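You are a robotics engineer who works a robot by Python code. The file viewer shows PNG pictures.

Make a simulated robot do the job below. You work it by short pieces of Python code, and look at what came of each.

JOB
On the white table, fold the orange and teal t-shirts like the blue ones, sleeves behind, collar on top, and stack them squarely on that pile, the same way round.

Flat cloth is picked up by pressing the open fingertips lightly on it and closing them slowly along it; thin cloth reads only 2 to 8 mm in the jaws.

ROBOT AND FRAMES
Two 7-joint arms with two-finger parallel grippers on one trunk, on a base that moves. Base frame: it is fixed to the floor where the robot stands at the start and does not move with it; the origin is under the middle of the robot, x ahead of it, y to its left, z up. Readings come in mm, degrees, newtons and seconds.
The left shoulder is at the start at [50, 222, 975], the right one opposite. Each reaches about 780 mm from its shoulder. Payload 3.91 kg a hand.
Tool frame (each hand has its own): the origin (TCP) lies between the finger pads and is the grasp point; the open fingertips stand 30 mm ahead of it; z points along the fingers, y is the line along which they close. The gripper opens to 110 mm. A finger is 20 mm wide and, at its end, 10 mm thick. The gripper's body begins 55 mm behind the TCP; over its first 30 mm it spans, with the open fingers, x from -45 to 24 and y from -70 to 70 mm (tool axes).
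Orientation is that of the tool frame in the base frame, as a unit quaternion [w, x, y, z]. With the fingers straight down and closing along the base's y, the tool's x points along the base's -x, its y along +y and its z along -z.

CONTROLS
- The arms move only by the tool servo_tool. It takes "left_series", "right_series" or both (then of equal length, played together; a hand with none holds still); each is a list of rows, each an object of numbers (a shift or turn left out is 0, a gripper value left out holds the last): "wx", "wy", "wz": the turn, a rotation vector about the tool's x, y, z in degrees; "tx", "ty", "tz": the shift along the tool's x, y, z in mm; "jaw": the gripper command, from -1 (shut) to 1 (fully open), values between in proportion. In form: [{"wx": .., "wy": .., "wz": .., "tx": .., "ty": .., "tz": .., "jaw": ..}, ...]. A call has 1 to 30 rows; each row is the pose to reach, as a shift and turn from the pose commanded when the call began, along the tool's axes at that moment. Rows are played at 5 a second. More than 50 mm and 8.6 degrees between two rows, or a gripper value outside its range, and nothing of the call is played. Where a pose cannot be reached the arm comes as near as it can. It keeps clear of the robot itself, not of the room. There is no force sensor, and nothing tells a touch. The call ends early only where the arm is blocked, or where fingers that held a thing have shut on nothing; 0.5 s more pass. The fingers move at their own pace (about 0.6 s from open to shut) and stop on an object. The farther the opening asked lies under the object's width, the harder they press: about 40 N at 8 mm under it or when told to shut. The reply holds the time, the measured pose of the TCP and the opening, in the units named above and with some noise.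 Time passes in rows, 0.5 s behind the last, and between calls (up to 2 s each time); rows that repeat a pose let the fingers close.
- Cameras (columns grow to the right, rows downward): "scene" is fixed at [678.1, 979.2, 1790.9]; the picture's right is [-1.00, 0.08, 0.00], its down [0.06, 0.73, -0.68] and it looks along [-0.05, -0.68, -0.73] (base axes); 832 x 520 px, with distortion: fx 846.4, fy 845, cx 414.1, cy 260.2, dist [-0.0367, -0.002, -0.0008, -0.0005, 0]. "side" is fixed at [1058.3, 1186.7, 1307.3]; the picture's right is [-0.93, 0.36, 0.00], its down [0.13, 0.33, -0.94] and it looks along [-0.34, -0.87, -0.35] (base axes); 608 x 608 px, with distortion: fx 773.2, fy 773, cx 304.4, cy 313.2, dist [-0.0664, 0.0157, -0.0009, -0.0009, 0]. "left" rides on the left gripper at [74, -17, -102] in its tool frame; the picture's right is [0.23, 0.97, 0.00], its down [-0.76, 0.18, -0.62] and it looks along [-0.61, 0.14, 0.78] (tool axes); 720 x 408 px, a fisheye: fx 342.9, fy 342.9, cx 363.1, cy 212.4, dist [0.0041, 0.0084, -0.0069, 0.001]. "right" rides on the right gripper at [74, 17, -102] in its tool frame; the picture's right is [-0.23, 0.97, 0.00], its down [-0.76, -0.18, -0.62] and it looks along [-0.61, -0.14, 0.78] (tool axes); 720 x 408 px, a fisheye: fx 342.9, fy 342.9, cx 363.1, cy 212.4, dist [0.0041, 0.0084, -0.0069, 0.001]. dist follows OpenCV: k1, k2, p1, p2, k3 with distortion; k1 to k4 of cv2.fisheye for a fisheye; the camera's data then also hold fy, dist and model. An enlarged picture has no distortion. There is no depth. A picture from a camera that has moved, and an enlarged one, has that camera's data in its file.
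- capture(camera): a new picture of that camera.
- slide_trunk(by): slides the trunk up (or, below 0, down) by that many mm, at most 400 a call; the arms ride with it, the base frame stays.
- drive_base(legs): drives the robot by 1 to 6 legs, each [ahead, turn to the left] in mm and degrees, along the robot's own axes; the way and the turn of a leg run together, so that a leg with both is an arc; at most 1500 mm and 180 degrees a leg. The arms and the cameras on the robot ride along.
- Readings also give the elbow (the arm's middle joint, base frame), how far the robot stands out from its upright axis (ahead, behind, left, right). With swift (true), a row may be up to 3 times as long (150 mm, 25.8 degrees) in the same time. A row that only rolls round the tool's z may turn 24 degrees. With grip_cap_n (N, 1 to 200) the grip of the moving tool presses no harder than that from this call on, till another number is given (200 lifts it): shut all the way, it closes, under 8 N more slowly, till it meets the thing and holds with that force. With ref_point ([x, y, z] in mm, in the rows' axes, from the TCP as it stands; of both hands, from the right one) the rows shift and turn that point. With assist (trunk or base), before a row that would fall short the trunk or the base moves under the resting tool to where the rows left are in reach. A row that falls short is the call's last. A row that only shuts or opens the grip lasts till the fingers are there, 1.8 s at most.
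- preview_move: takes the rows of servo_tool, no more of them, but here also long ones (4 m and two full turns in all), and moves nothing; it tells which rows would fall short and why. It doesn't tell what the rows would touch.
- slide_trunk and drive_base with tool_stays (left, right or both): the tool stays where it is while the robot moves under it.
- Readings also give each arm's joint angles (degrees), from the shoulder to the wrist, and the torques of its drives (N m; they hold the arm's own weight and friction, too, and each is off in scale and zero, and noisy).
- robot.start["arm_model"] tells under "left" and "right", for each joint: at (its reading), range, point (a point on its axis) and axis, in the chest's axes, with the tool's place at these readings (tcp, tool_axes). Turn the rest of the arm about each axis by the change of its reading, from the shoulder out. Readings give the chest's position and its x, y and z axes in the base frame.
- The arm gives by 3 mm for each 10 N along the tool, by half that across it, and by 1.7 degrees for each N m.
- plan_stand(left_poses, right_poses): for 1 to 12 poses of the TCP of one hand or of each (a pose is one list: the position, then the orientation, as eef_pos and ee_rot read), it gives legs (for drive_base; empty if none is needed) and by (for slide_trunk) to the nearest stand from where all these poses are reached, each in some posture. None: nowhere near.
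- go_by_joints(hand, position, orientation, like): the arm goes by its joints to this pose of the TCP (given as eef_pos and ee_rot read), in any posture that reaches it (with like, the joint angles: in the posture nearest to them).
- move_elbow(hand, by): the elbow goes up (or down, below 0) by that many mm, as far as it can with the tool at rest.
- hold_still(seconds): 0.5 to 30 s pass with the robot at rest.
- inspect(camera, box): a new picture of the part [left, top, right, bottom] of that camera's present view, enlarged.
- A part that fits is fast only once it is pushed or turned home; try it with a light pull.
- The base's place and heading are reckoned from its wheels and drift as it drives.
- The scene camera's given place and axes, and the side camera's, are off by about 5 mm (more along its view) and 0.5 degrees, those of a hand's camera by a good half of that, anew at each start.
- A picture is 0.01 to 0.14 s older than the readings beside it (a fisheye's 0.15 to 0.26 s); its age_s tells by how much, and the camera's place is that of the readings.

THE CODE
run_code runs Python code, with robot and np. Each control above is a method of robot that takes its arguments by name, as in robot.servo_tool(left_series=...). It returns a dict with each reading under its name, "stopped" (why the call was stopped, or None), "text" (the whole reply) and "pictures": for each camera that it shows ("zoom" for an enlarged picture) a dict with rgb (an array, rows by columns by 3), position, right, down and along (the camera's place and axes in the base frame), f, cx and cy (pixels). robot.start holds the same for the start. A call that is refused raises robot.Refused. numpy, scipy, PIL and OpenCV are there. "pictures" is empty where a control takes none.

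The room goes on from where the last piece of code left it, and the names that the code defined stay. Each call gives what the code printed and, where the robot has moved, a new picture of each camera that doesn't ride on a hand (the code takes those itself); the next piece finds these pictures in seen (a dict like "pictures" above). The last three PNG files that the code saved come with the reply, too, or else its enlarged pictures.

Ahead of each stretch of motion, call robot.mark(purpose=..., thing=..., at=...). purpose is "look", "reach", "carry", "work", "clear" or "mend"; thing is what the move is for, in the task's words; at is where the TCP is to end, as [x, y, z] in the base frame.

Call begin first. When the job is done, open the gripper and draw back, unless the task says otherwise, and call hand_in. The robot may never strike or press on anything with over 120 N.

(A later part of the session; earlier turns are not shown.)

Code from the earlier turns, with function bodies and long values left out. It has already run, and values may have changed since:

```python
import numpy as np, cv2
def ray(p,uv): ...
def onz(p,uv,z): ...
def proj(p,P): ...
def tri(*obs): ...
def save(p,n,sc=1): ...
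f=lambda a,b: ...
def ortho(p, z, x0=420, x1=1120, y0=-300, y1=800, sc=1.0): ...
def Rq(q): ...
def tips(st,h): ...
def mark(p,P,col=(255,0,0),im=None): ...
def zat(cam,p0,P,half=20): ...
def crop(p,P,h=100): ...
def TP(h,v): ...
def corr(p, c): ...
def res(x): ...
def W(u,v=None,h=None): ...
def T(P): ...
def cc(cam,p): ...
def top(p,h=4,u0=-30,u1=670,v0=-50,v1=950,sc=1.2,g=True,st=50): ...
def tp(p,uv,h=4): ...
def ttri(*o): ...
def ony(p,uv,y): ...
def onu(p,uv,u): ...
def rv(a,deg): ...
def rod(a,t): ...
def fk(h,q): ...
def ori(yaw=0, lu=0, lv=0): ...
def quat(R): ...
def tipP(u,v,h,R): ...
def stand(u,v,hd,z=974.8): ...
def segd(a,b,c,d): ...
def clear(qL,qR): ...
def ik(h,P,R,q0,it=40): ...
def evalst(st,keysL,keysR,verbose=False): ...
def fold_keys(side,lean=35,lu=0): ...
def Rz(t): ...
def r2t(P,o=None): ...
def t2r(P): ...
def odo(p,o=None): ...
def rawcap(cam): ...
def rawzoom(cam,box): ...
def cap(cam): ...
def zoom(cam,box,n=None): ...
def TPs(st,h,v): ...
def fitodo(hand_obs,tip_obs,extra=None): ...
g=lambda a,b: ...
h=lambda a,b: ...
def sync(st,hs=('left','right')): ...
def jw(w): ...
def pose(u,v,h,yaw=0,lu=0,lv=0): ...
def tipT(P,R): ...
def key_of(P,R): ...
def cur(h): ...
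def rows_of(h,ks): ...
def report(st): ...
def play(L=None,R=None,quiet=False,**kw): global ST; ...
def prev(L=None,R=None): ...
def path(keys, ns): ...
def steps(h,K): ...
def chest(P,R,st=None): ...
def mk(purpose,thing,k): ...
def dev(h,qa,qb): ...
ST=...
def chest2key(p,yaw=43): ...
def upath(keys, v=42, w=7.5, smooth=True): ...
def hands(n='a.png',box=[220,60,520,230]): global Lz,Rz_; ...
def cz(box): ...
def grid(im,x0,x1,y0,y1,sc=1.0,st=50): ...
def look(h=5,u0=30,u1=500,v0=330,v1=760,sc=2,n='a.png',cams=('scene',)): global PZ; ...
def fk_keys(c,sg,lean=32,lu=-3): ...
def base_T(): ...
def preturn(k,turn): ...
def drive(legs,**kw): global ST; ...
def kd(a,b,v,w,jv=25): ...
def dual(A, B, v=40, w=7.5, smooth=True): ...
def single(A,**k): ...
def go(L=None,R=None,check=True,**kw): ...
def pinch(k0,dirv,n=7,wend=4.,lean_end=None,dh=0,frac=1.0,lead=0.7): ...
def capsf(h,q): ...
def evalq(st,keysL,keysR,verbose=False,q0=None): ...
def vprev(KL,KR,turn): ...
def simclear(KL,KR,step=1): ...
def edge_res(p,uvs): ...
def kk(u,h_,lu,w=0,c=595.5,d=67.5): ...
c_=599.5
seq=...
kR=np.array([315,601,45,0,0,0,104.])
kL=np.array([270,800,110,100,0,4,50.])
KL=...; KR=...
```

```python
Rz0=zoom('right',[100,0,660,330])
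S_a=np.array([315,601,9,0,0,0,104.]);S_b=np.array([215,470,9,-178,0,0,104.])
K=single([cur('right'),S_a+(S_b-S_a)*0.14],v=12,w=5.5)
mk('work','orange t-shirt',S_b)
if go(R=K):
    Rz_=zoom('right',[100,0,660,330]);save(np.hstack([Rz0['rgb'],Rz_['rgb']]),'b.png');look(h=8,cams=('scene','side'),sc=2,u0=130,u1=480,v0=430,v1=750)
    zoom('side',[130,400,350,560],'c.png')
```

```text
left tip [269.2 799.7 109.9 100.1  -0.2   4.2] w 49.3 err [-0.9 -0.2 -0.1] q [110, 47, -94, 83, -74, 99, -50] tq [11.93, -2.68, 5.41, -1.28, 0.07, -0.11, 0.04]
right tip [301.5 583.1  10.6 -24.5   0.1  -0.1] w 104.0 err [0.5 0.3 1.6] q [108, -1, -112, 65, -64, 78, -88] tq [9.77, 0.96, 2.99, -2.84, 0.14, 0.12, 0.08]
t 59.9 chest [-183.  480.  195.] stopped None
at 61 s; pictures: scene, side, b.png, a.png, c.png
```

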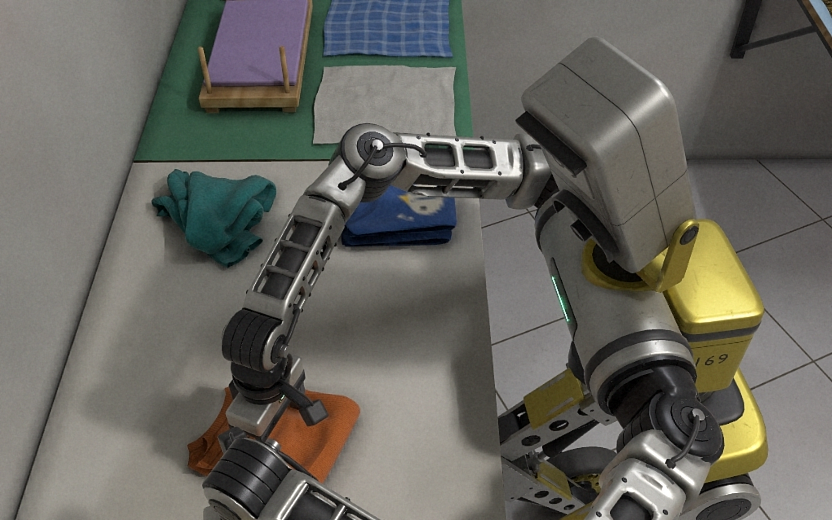

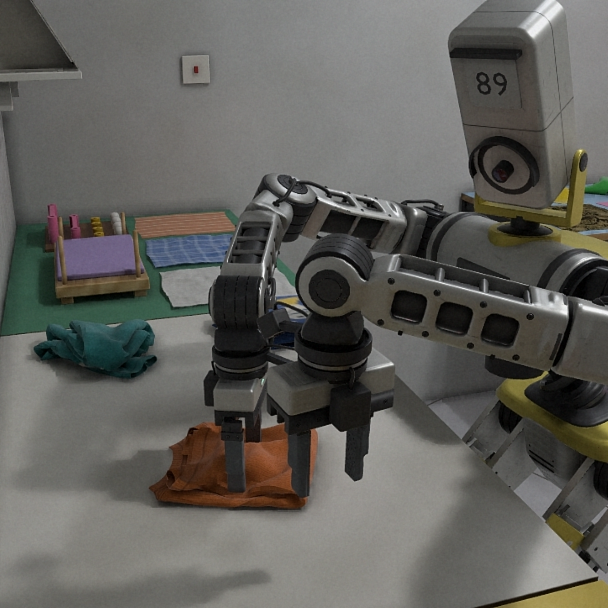

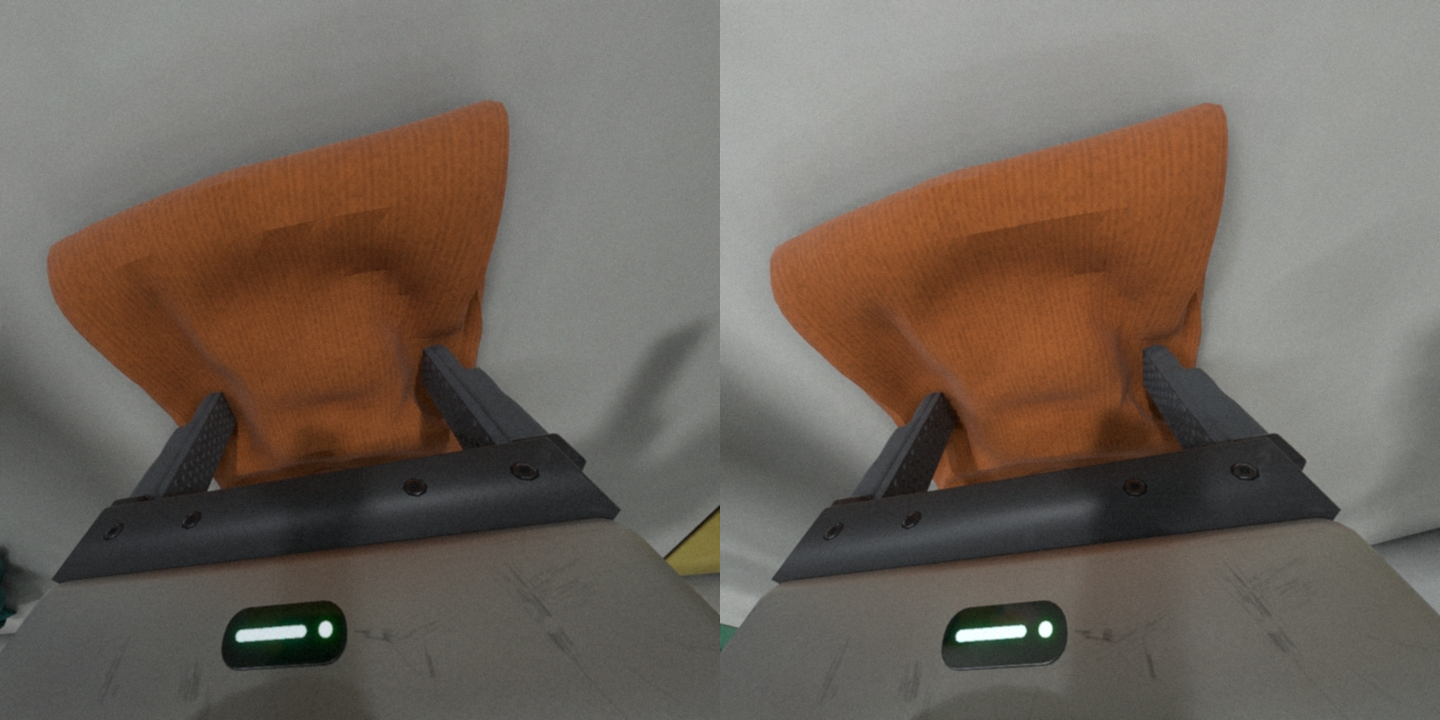

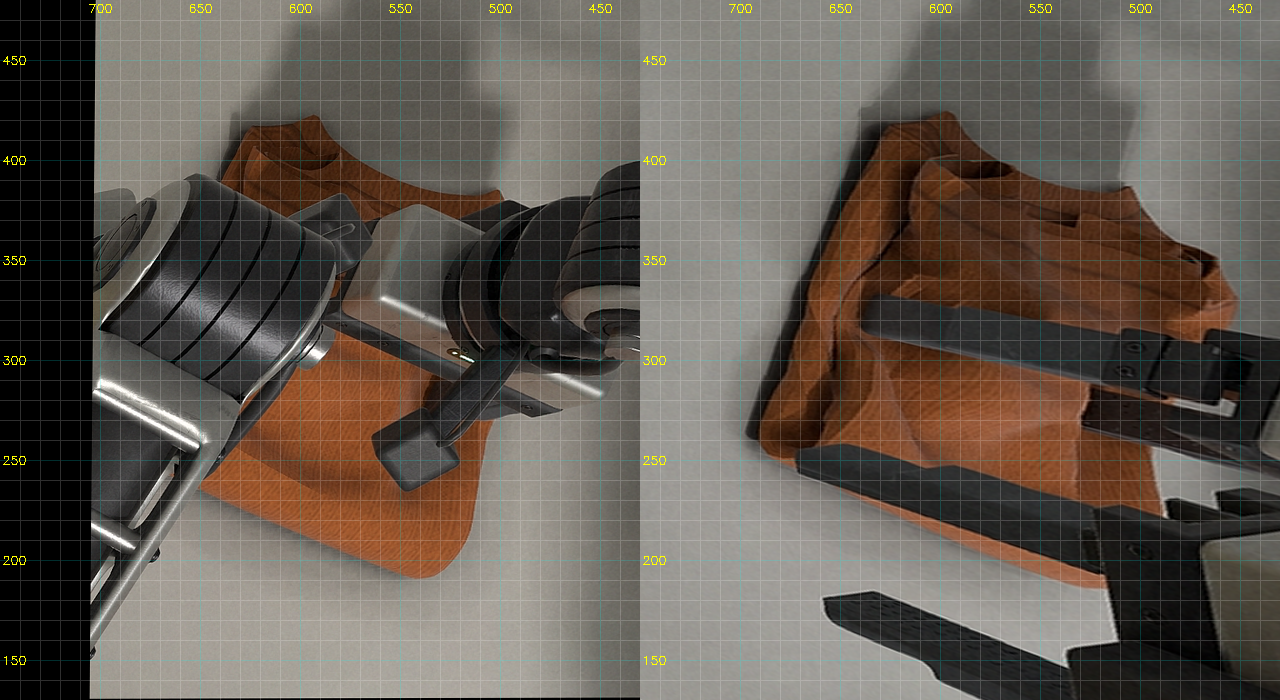

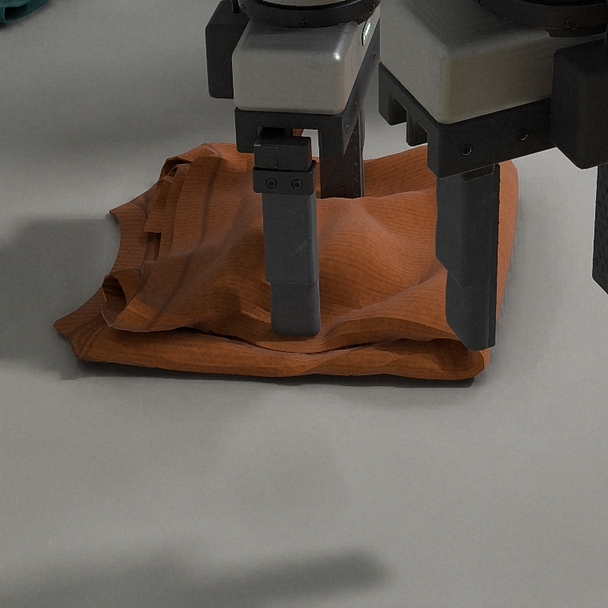

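```python
S_b=np.array([228,410,9,-183,0,0,104.])
K=single([cur('right'),S_b],v=16,w=7.5);print(len(K))
mk('work','orange t-shirt',S_b)
if go(R=K):
    Rz_=zoom('right',[100,0,660,330]);save(np.hstack([Rz0['rgb'],Rz_['rgb']]),'b.png');look(h=8,cams=('scene','side'),sc=2,u0=50,u1=400,v0=250,v1=570)
    zoom('side',[200,340,420,500],'c.png')
```

```text
22
left tip [269.5 800.  109.8 100.1  -0.2   4.2] w 49.3 err [-0.5  0.2 -0.2] q [110, 47, -94, 83, -74, 99, -50] tq [11.77, -2.54, 5.3, -1.19, 0.06, -0.1, 0.02]
right tip [228.  411.   10.3 177.3   0.   -0.1] w 104.0 err [-0.   0.9  1.3] q [127, 30, -128, 111, -64, 65, 75] tq [7.15, -1.38, 2.84, -3.51, 0.1, 0.42, -0.01]
t 65.6 chest [-183.   480.2  195. ] stopped None
at 67 s; pictures: scene, side, b.png, a.png, c.png
```

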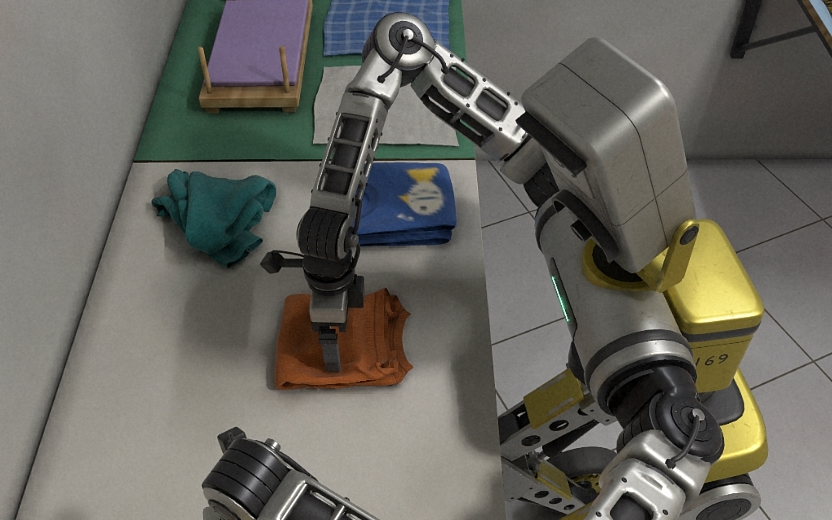

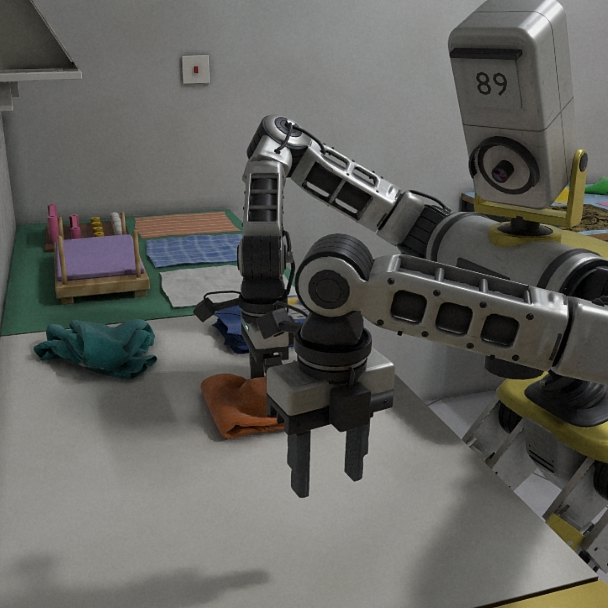

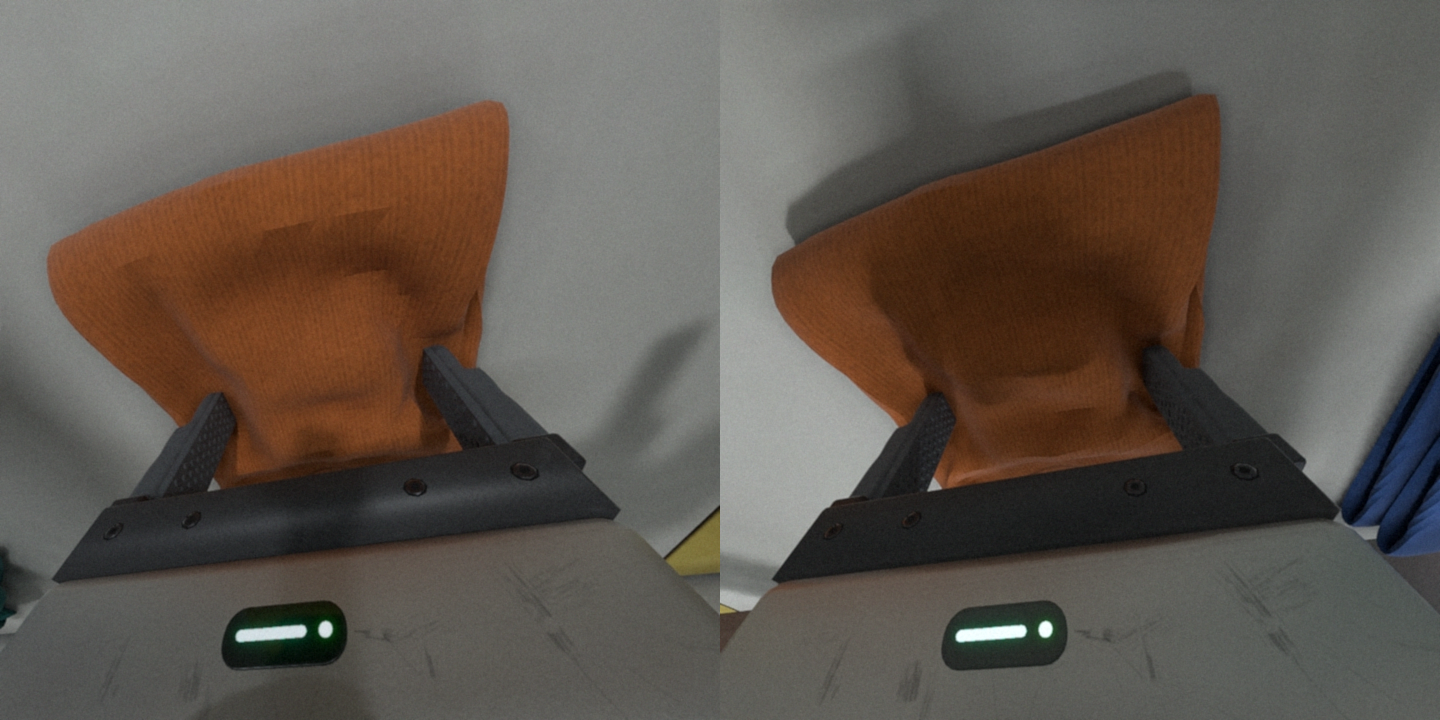

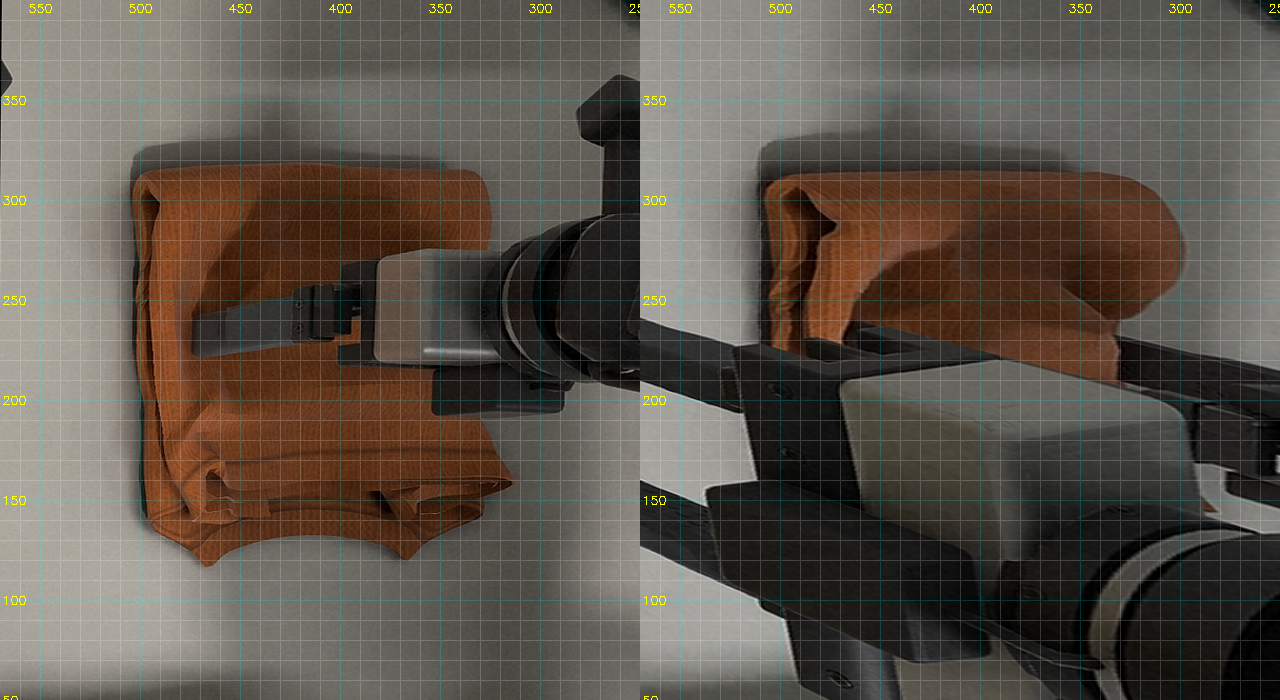

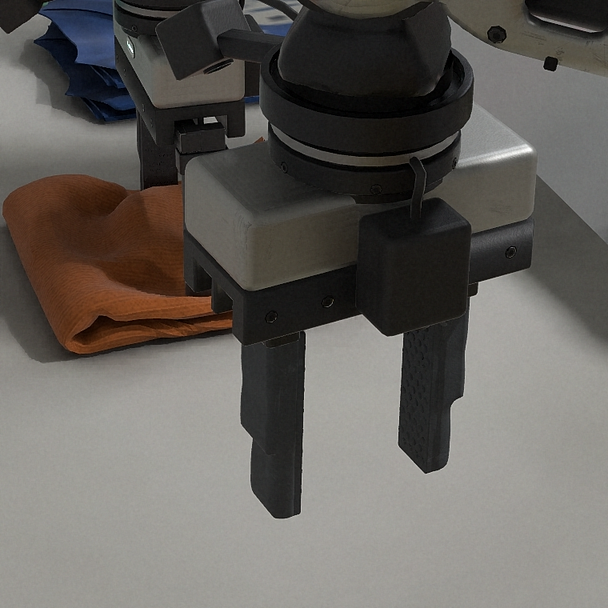

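```python
print(cur('left'),cur('right'),base_T())
def carry_keys(yl,yr,ll,lr,lean=35):
    seq=[(150,416,5,-8),(180,416,8,-3),(200,416,150,0),(150,280,270,0),(60,137,255,0),(120,137,200,15),(215,137,75,lean),(240,137,90,lean)]
    return [(u,c+66,h_,yl,lu,ll) for u,c,h_,lu in seq],[(u,c-66,h_,yr,lu,lr) for u,c,h_,lu in seq]
for yl,yr,ll,lr in((90,-270,5,-3),(100,-80,11,-11)):
    for u in(-185,):
        for v in(240,280,320):
            print(yl,yr,v,[(hd,evalq((u,v,hd),*carry_keys(yl,yr,ll,lr))) for hd in(-20,-10,0,10)])
```

```text
[270. 800. 110. 100.   0.   4.  50.] [ 228.  410.    9. -183.    0.    0.  104.] (array([-183. ,  480.2,  195. ]), np.float64(7.645338637642363))
90 -270 240 [(-20, (59, 9, 105, 35)), (-10, (6, 9, 104, 50)), (0, (0, 9, 104, 42)), (10, (12, 9, 105, 29))]
90 -270 280 [(-20, (25, 9, 104, 37)), (-10, (8, 9, 113, 51)), (0, (0, 9, 114, 27)), (10, (28, 9, 111, 32))]
90 -270 320 [(-20, (26, 9, 115, 38)), (-10, (7, 9, 125, 42)), (0, (11, 9, 121, 24)), (10, (46, -4, 104, 30))]
100 -80 240 [(-20, (26, 2, 98, 34)), (-10, (2, 2, 104, 52)), (0, (0, 2, 104, 48)), (10, (5, 2, 105, 26))]
100 -80 280 [(-20, (23, 2, 112, 36)), (-10, (7, 2, 112, 52)), (0, (0, 2, 112, 37)), (10, (22, 4, 113, 26))]
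100 -80 320 [(-20, (26, 2, 126, 37)), (-10, (8, 2, 126, 49)), (0, (3, 2, 126, 21)), (10, (43, -8, 113, 28))]
at 67 s; pictures: none, as the robot has not moved
```

```python
def prestand(k,stn):
    c,hd=base_T();d=hd-stn[2];M=Rz(np.radians(d));k=np.array(k,float);o=k.copy()
    o[:2]=(M@np.r_[k[:2]-np.array(stn[:2]),0])[:2]+c[:2];o[3]=k[3]+d;o[4:6]=(M@np.r_[k[4:6],0])[:2];return o
def sprev(KL,KR,stn):
    a={}
    if KL is not None: a['left_series']=rows_of('left',[prestand(list(k)+[0]*(7-len(k)),stn) for k in KL])
    if KR is not None: a['right_series']=rows_of('right',[prestand(list(k)+[0]*(7-len(k)),stn) for k in KR])
    return robot.preview_move(**a)['text']
def endstand(legs):
    c,hd=base_T();p=c[:2].copy()
    for d,t in legs:
        ch=d if abs(t)<1e-6 else d*np.sin(np.radians(t)/2)/(np.radians(t)/2)
        p+=ch*np.array([np.cos(np.radians(hd+t/2)),np.sin(np.radians(hd+t/2))]);hd+=t
    return (p[0],p[1],hd)
legs=[[-215,25],[0,-97],[250,60]];stn=endstand(legs);print(stn)
Lk,Rk=carry_keys(98,-262,6,-4)
print(evalq(stn,Lk,Rk))
hL=prestand([150,486,105,98,-4,6,60],stn);hR=prestand([150,346,105,-262,-4,-4,60],stn)
up=cur('right').copy();up[2]=60
KL,KR=dual([cur('left'),cur('left')+[-25,0,0,0,0,0,0],hL],[cur('right'),up,hR],v=[25,42],w=8.2)
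print(len(KL),simclear(KL,KR,2))
r=robot.preview_move(left_series=rows_of('left',[hL]+[prestand(list(k)+[0],stn) for k in Lk]),right_series=rows_of('right',[up,hR]+[prestand(list(k)+[0],stn) for k in Rk[1:]]));print(r['text'])
```

```text
(np.float64(-186.15822784442196), np.float64(272.0550185974089), np.float64(-4.354661362357632))
(0, 22, 113, 44)
12 [(268, 195, 0), (245, 199, 0), (189, 193, 0), (140, 188, 0), (94, 165, 0), (47, 145, 0)]
every row is in reach
at 69 s; pictures: scene, side
```

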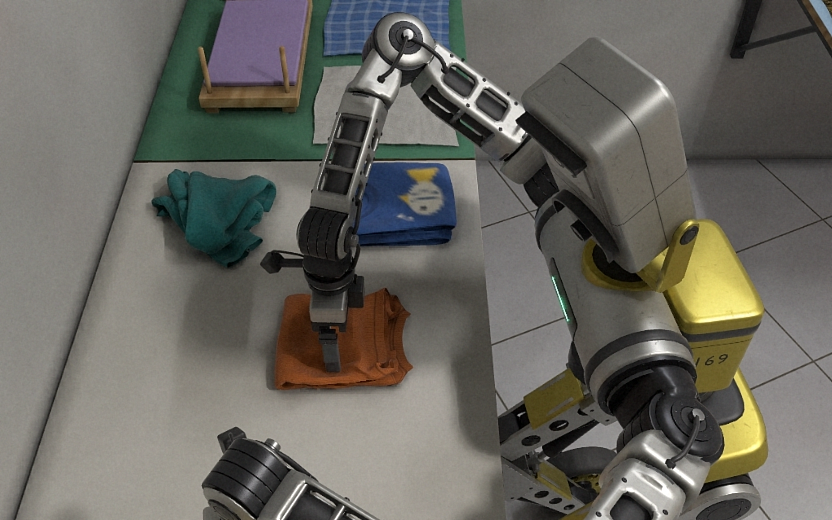

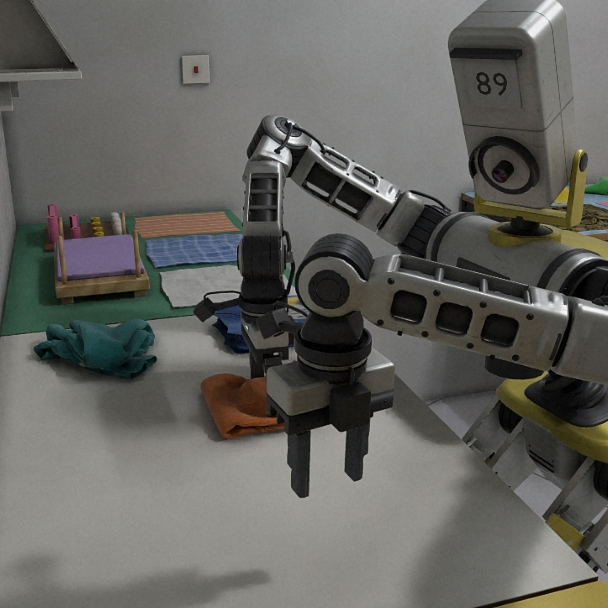

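```python
mk('clear','orange t-shirt',hR)
if go(L=KL,R=KR):
    mk('reach','orange t-shirt',[150,346,105,-262,-4,-4])
    drive(legs)
    Lr=rawcap('left');Rr=rawcap('right');save(np.vstack([Lr['rgb'],Rr['rgb']]),'b.png',1.5)
    Zs=zoom('side',[270,290,410,430]);
    save(mark(Zs,r2t(np.vstack([tips(ST,'left'),tips(ST,'right')]))),'c.png',1.5)
    look(h=8,cams=('scene','side'),sc=2,u0=50,u1=400,v0=250,v1=570)
```

```text
left tip [101.3 759.6 104.7 110.3  -5.3   5. ] w 58.2 err [-0.1  0.1 -0.3] q [117, 71, -90, 130, -68, 96, -16] tq [6.88, -4.12, 4.44, -2.54, 0.05, -0.13, 0.0]
right tip [130.4 622.3 104.9 109.8  -3.   -4.6] w 59.2 err [-0.  -0.  -0.1] q [145, -7, -118, 95, -33, 60, 152] tq [6.65, 5.27, 2.4, -6.6, 0.01, -0.1, -0.08]
t 71.8 chest [-182.8  480.   195.7] stopped None
[309.9, 91.1, -5.5] None []
left tip [143.9 496.9 104.8 100.3  -4.3   5.9] w 58.2 err [0. 0. 0.] q [117, 71, -90, 130, -68, 96, -16] tq [6.21, -4.25, 4.18, -2.22, -0.03, -0.16, 0.05]
right tip [148.9 357.2 104.8 100.3  -3.6  -4. ] w 59.2 err [0. 0. 0.] q [145, -7, -118, 95, -33, 60, 151] tq [6.79, 5.0, 2.37, -6.52, 0.0, -0.05, 0.05]
t 80.3 chest [-184.2  271.2  195.7] stopped None
at 80 s; pictures: scene, side, b.png, c.png, a.png
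```

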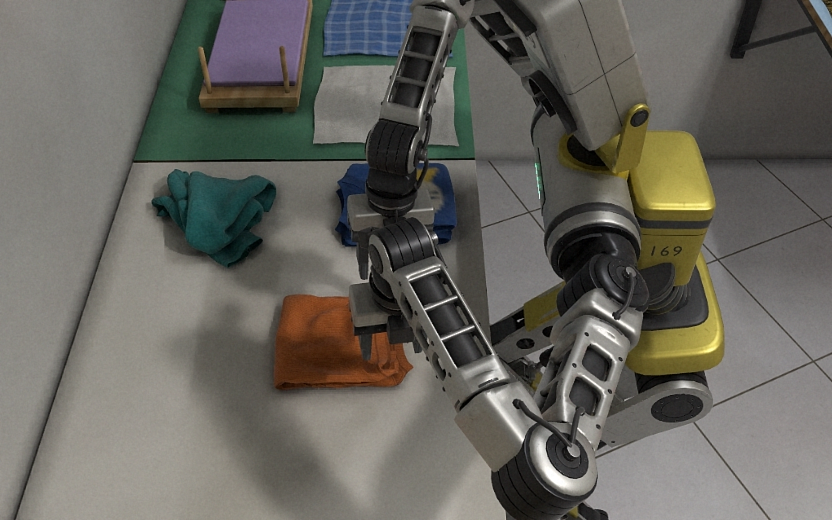

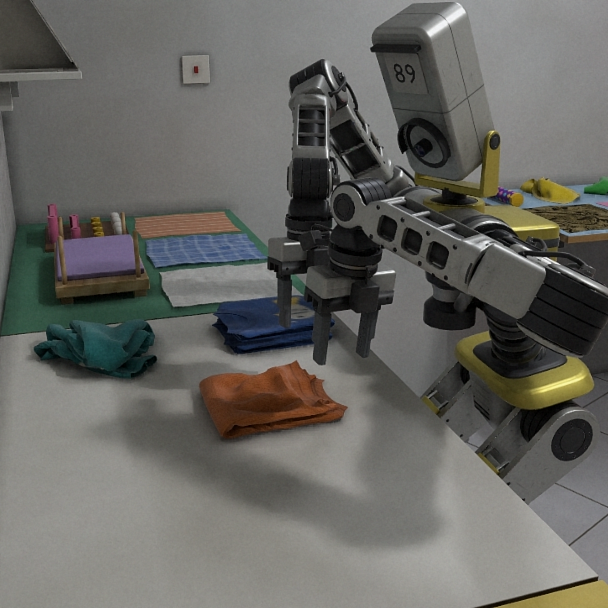

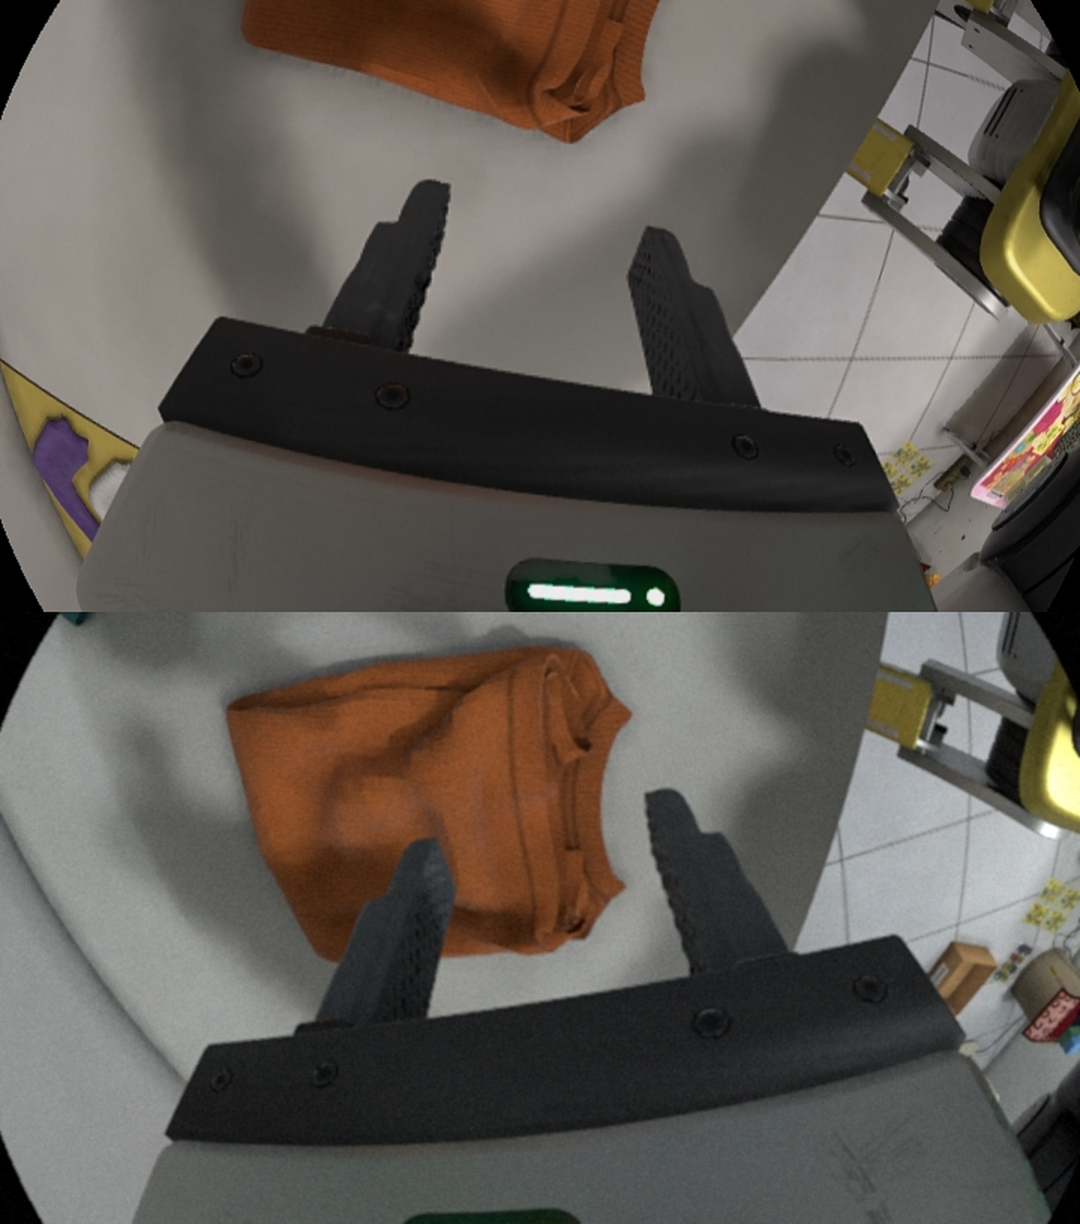

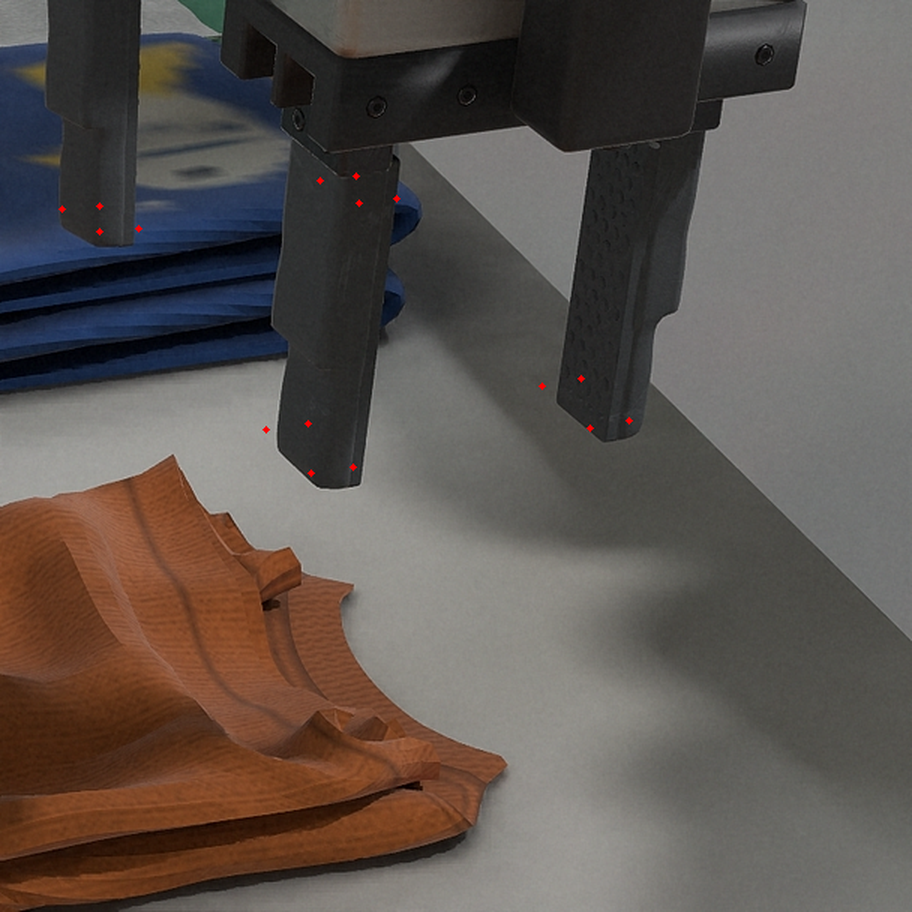

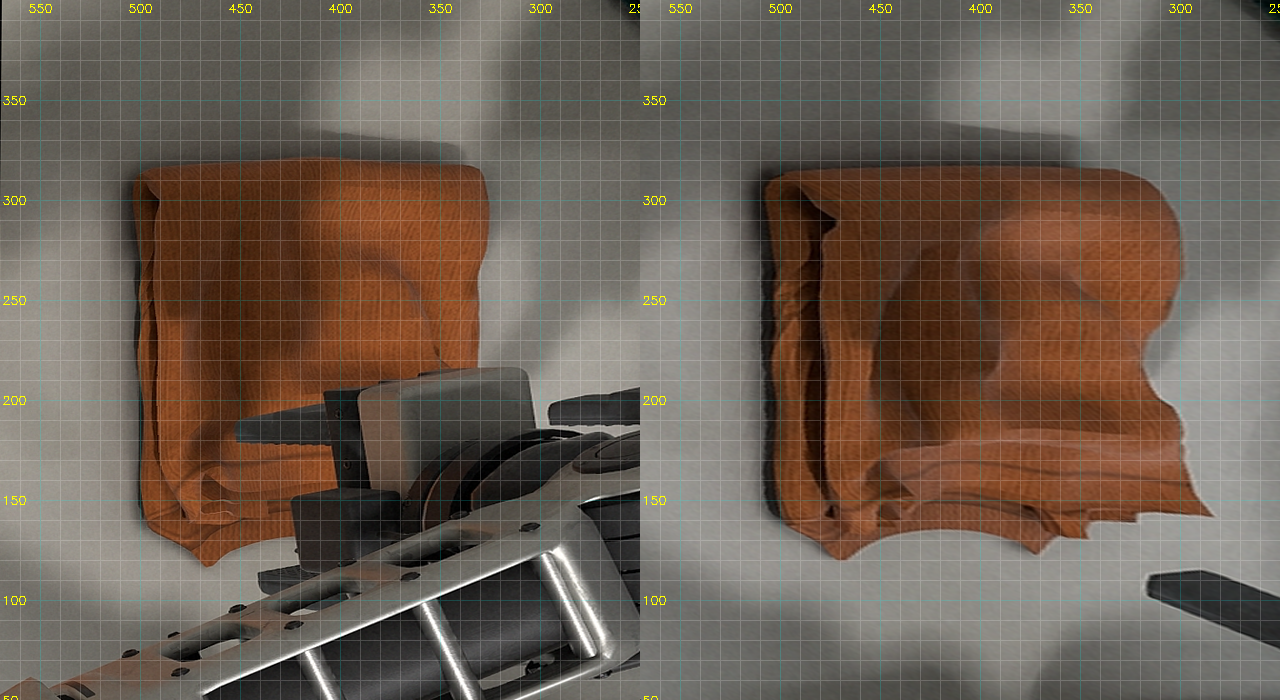

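```python
print(ttri((Zs,f(507,766)),(PZ['scene'],proj(PZ['scene'],W(117,466,8))[0])))
e1=edge_res(Lr,[f(930,15),f(820,215),f(738,328)]);e2=edge_res(Rr,[g(884,640),g(849,790),g(799,940)])
wl=ST['left_gripper_width']/2;wr=ST['right_gripper_width']/2
ODO=fitodo([(Lr,W(117.5,467,7),f(645,98),.005),(Rr,W(120.5,368,6),g(633,715),.005),(Rr,W(117.5,467,7),g(626,887),.005)],
 [(Zs,TPs(ST,'left',[-10,-wl,30]),f(361,486),.0015),(Zs,TPs(ST,'left',[-10,wl,30]),f(605,441),.0015),(Zs,TPs(ST,'left',[10,wl,30]),f(557,402),.0015),(Zs,TPs(ST,'right',[-10,-wr,30]),f(134,245),.0015)],lambda o:e1(o)+e2(o))
print(cur('left'),cur('right'),base_T())
Lp=cap('left');Rp=cap('right')
save(np.hstack([top(Lp,h=8,u0=80,u1=340,v0=400,v1=560,sc=3,st=10),top(Rp,h=8,u0=80,u1=340,v0=290,v1=540,sc=3,st=10)]),'a.png')
zoom('right',[260,0,460,240],'b.png')
```

```text
(array([116.7, 462.3,   2.4]), [0.4, 0.4])
odo [7.8 5.7] -0.11 [ 0.4 -0.1 -1.6  1.8 -0.5  2.5  0.9  1.6  0.1  2.1 -0.1  1.6  0.8  1.2  1.9 -0.6  2.2  0.   0.1 -0.1]
[146.5 512.8 104.8 101.1  -4.4   5.8  60. ] [ 153.4  373.2  104.8 -258.8   -3.5   -4.1   60. ] (array([-178.4,  282.5,  195.7]), np.float64(-1.5292675251509826))
at 80 s; pictures: a.png, b.png
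```

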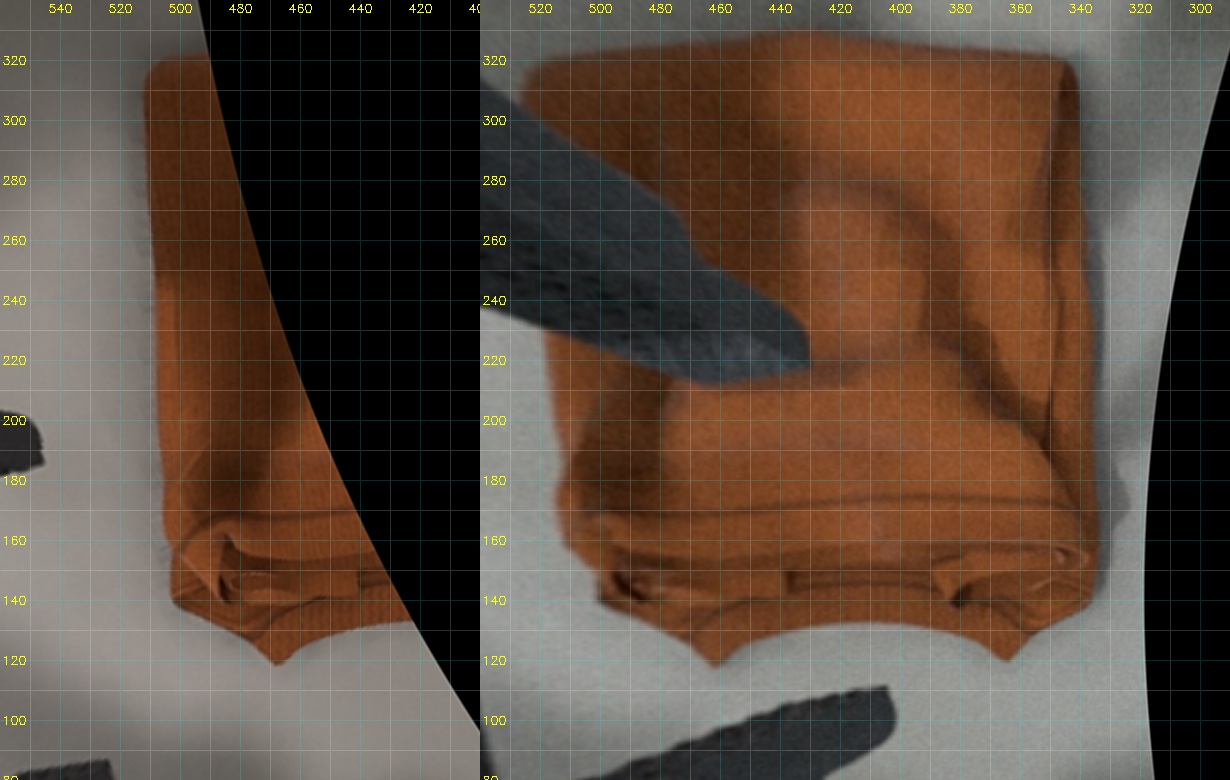

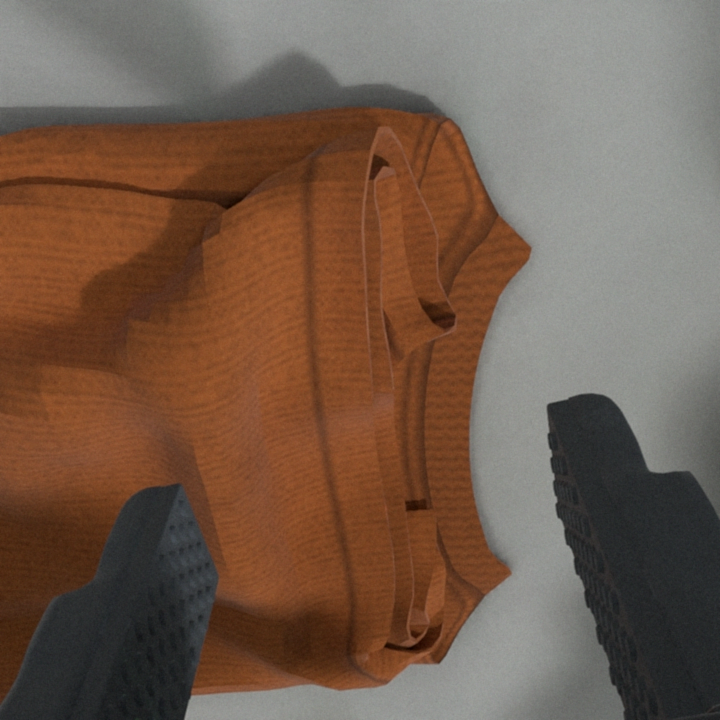

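```python
dv_=np.array([0.99,0.139])
kL=np.array([142.3,479.3,5.8,98,-8.3,3,68.]);kR=np.array([142.3,346.3,5.6,-262,-7.7,-3.2,68.])
hi=np.array([0,0,50,0,0,0,0])
a,b=dual([cur('left'),kL+hi,kL],[cur('right'),kR+hi,kR],v=[28,15])
pL=pinch(kL,dv_,10,wend=10,lean_end=(-9,3),dh=1.2);pR=pinch(kR,dv_,10,wend=10,lean_end=(-8.5,-3.2),dh=1.2)
print(simclear(np.vstack([a,pL]),np.vstack([b,pR])),pL[:,6])
mk('reach','orange t-shirt',kL)
if go(L=a,R=b):
    hands('a.png',box=[190,30,550,250]);zoom('side',[240,330,380,450],'c.png')
```

```text
[(26, 133, 0), (20, 124, 0), (16, 122, 0), (16, 125, 0), (16, 123, 0), (16, 120, 0), (16, 118, 0), (16, 119, 0), (16, 121, 0), (16, 122, 0), (17, 124, 0), (17, 125, 0), (17, 128, 0), (17, 130, 0), (17, 133, 0), (17, 135, 0), (17, 138, 0), (17, 138, 0)] [68.  60.5 54.7 48.9 43.1 37.3 31.5 25.7 19.9 14.1  0. ]
left tip [142.6 479.2   7.6  98.2  -8.3   3. ] w 66.2 err [ 0.2 -0.1  1.8] q [104, 66, -97, 140, -90, 84, -6] tq [5.21, -1.74, 2.86, -0.49, 0.02, 0.11, -0.06]
right tip [142.7 346.    7.6  98.1  -7.8  -3.3] w 66.2 err [ 0.4 -0.3  2. ] q [145, -13, -127, 110, -40, 38, 162] tq [5.17, 3.34, 1.84, -4.31, 0.11, 0.02, 0.01]
t 81.9 chest [-178.5  282.3  196. ] stopped None
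at 82 s; pictures: scene, side, a.png, c.png
```

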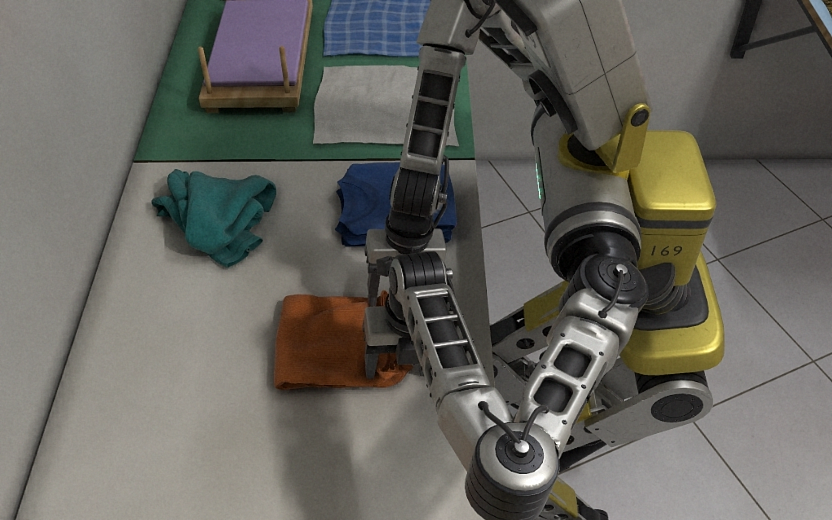

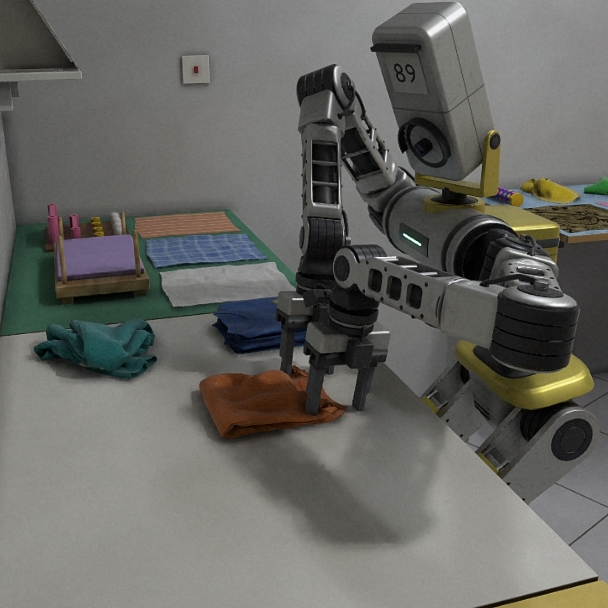

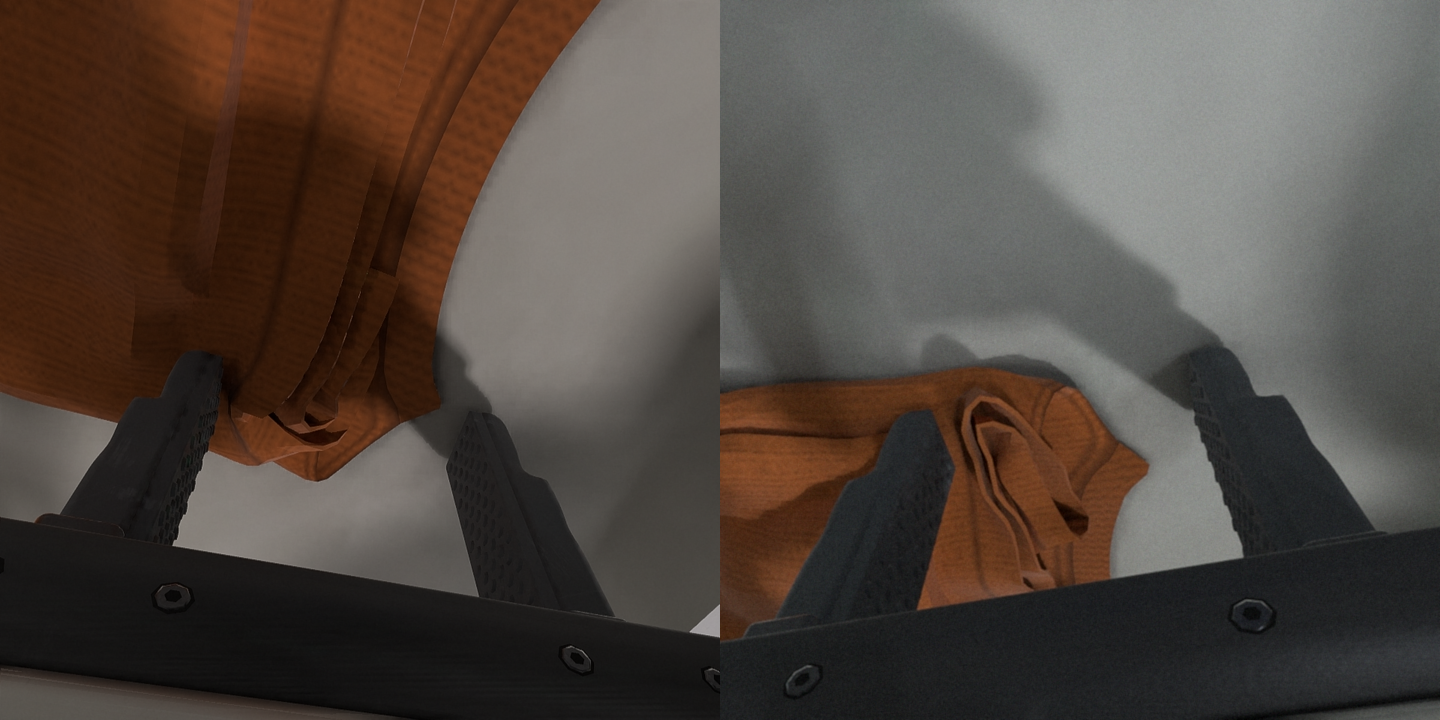

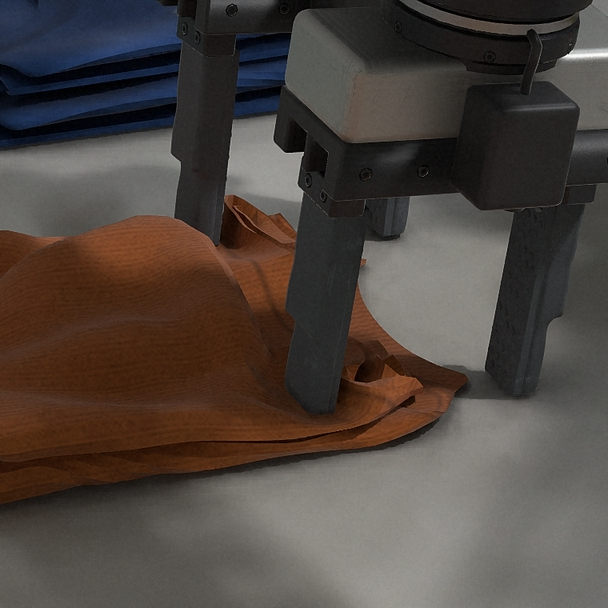

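```python
mk('work','orange t-shirt',pL[-1])
if go(L=pL,R=pR):
    hands('a.png',box=[230,50,510,230]);zoom('side',[240,330,380,450],'c.png')
```

```text
left tip [171.5 482.8  10.   98.2  -9.3   3.1] w 8.3 err [ 0.3 -0.5  3. ] q [105, 65, -99, 135, -90, 83, -10] tq [5.17, -2.42, 2.39, -0.62, 0.12, -0.06, 0.04]
right tip [171.6 350.2   9.   98.1  -8.7  -3.3] w 7.0 err [ 0.5 -0.1  2.2] q [142, -13, -129, 104, -41, 40, 159] tq [5.78, 3.69, 1.33, -4.59, 0.09, 0.18, 0.0]
t 89.7 chest [-178.7  282.3  195.6] stopped None
at 90 s; pictures: scene, side, a.png, c.png
```

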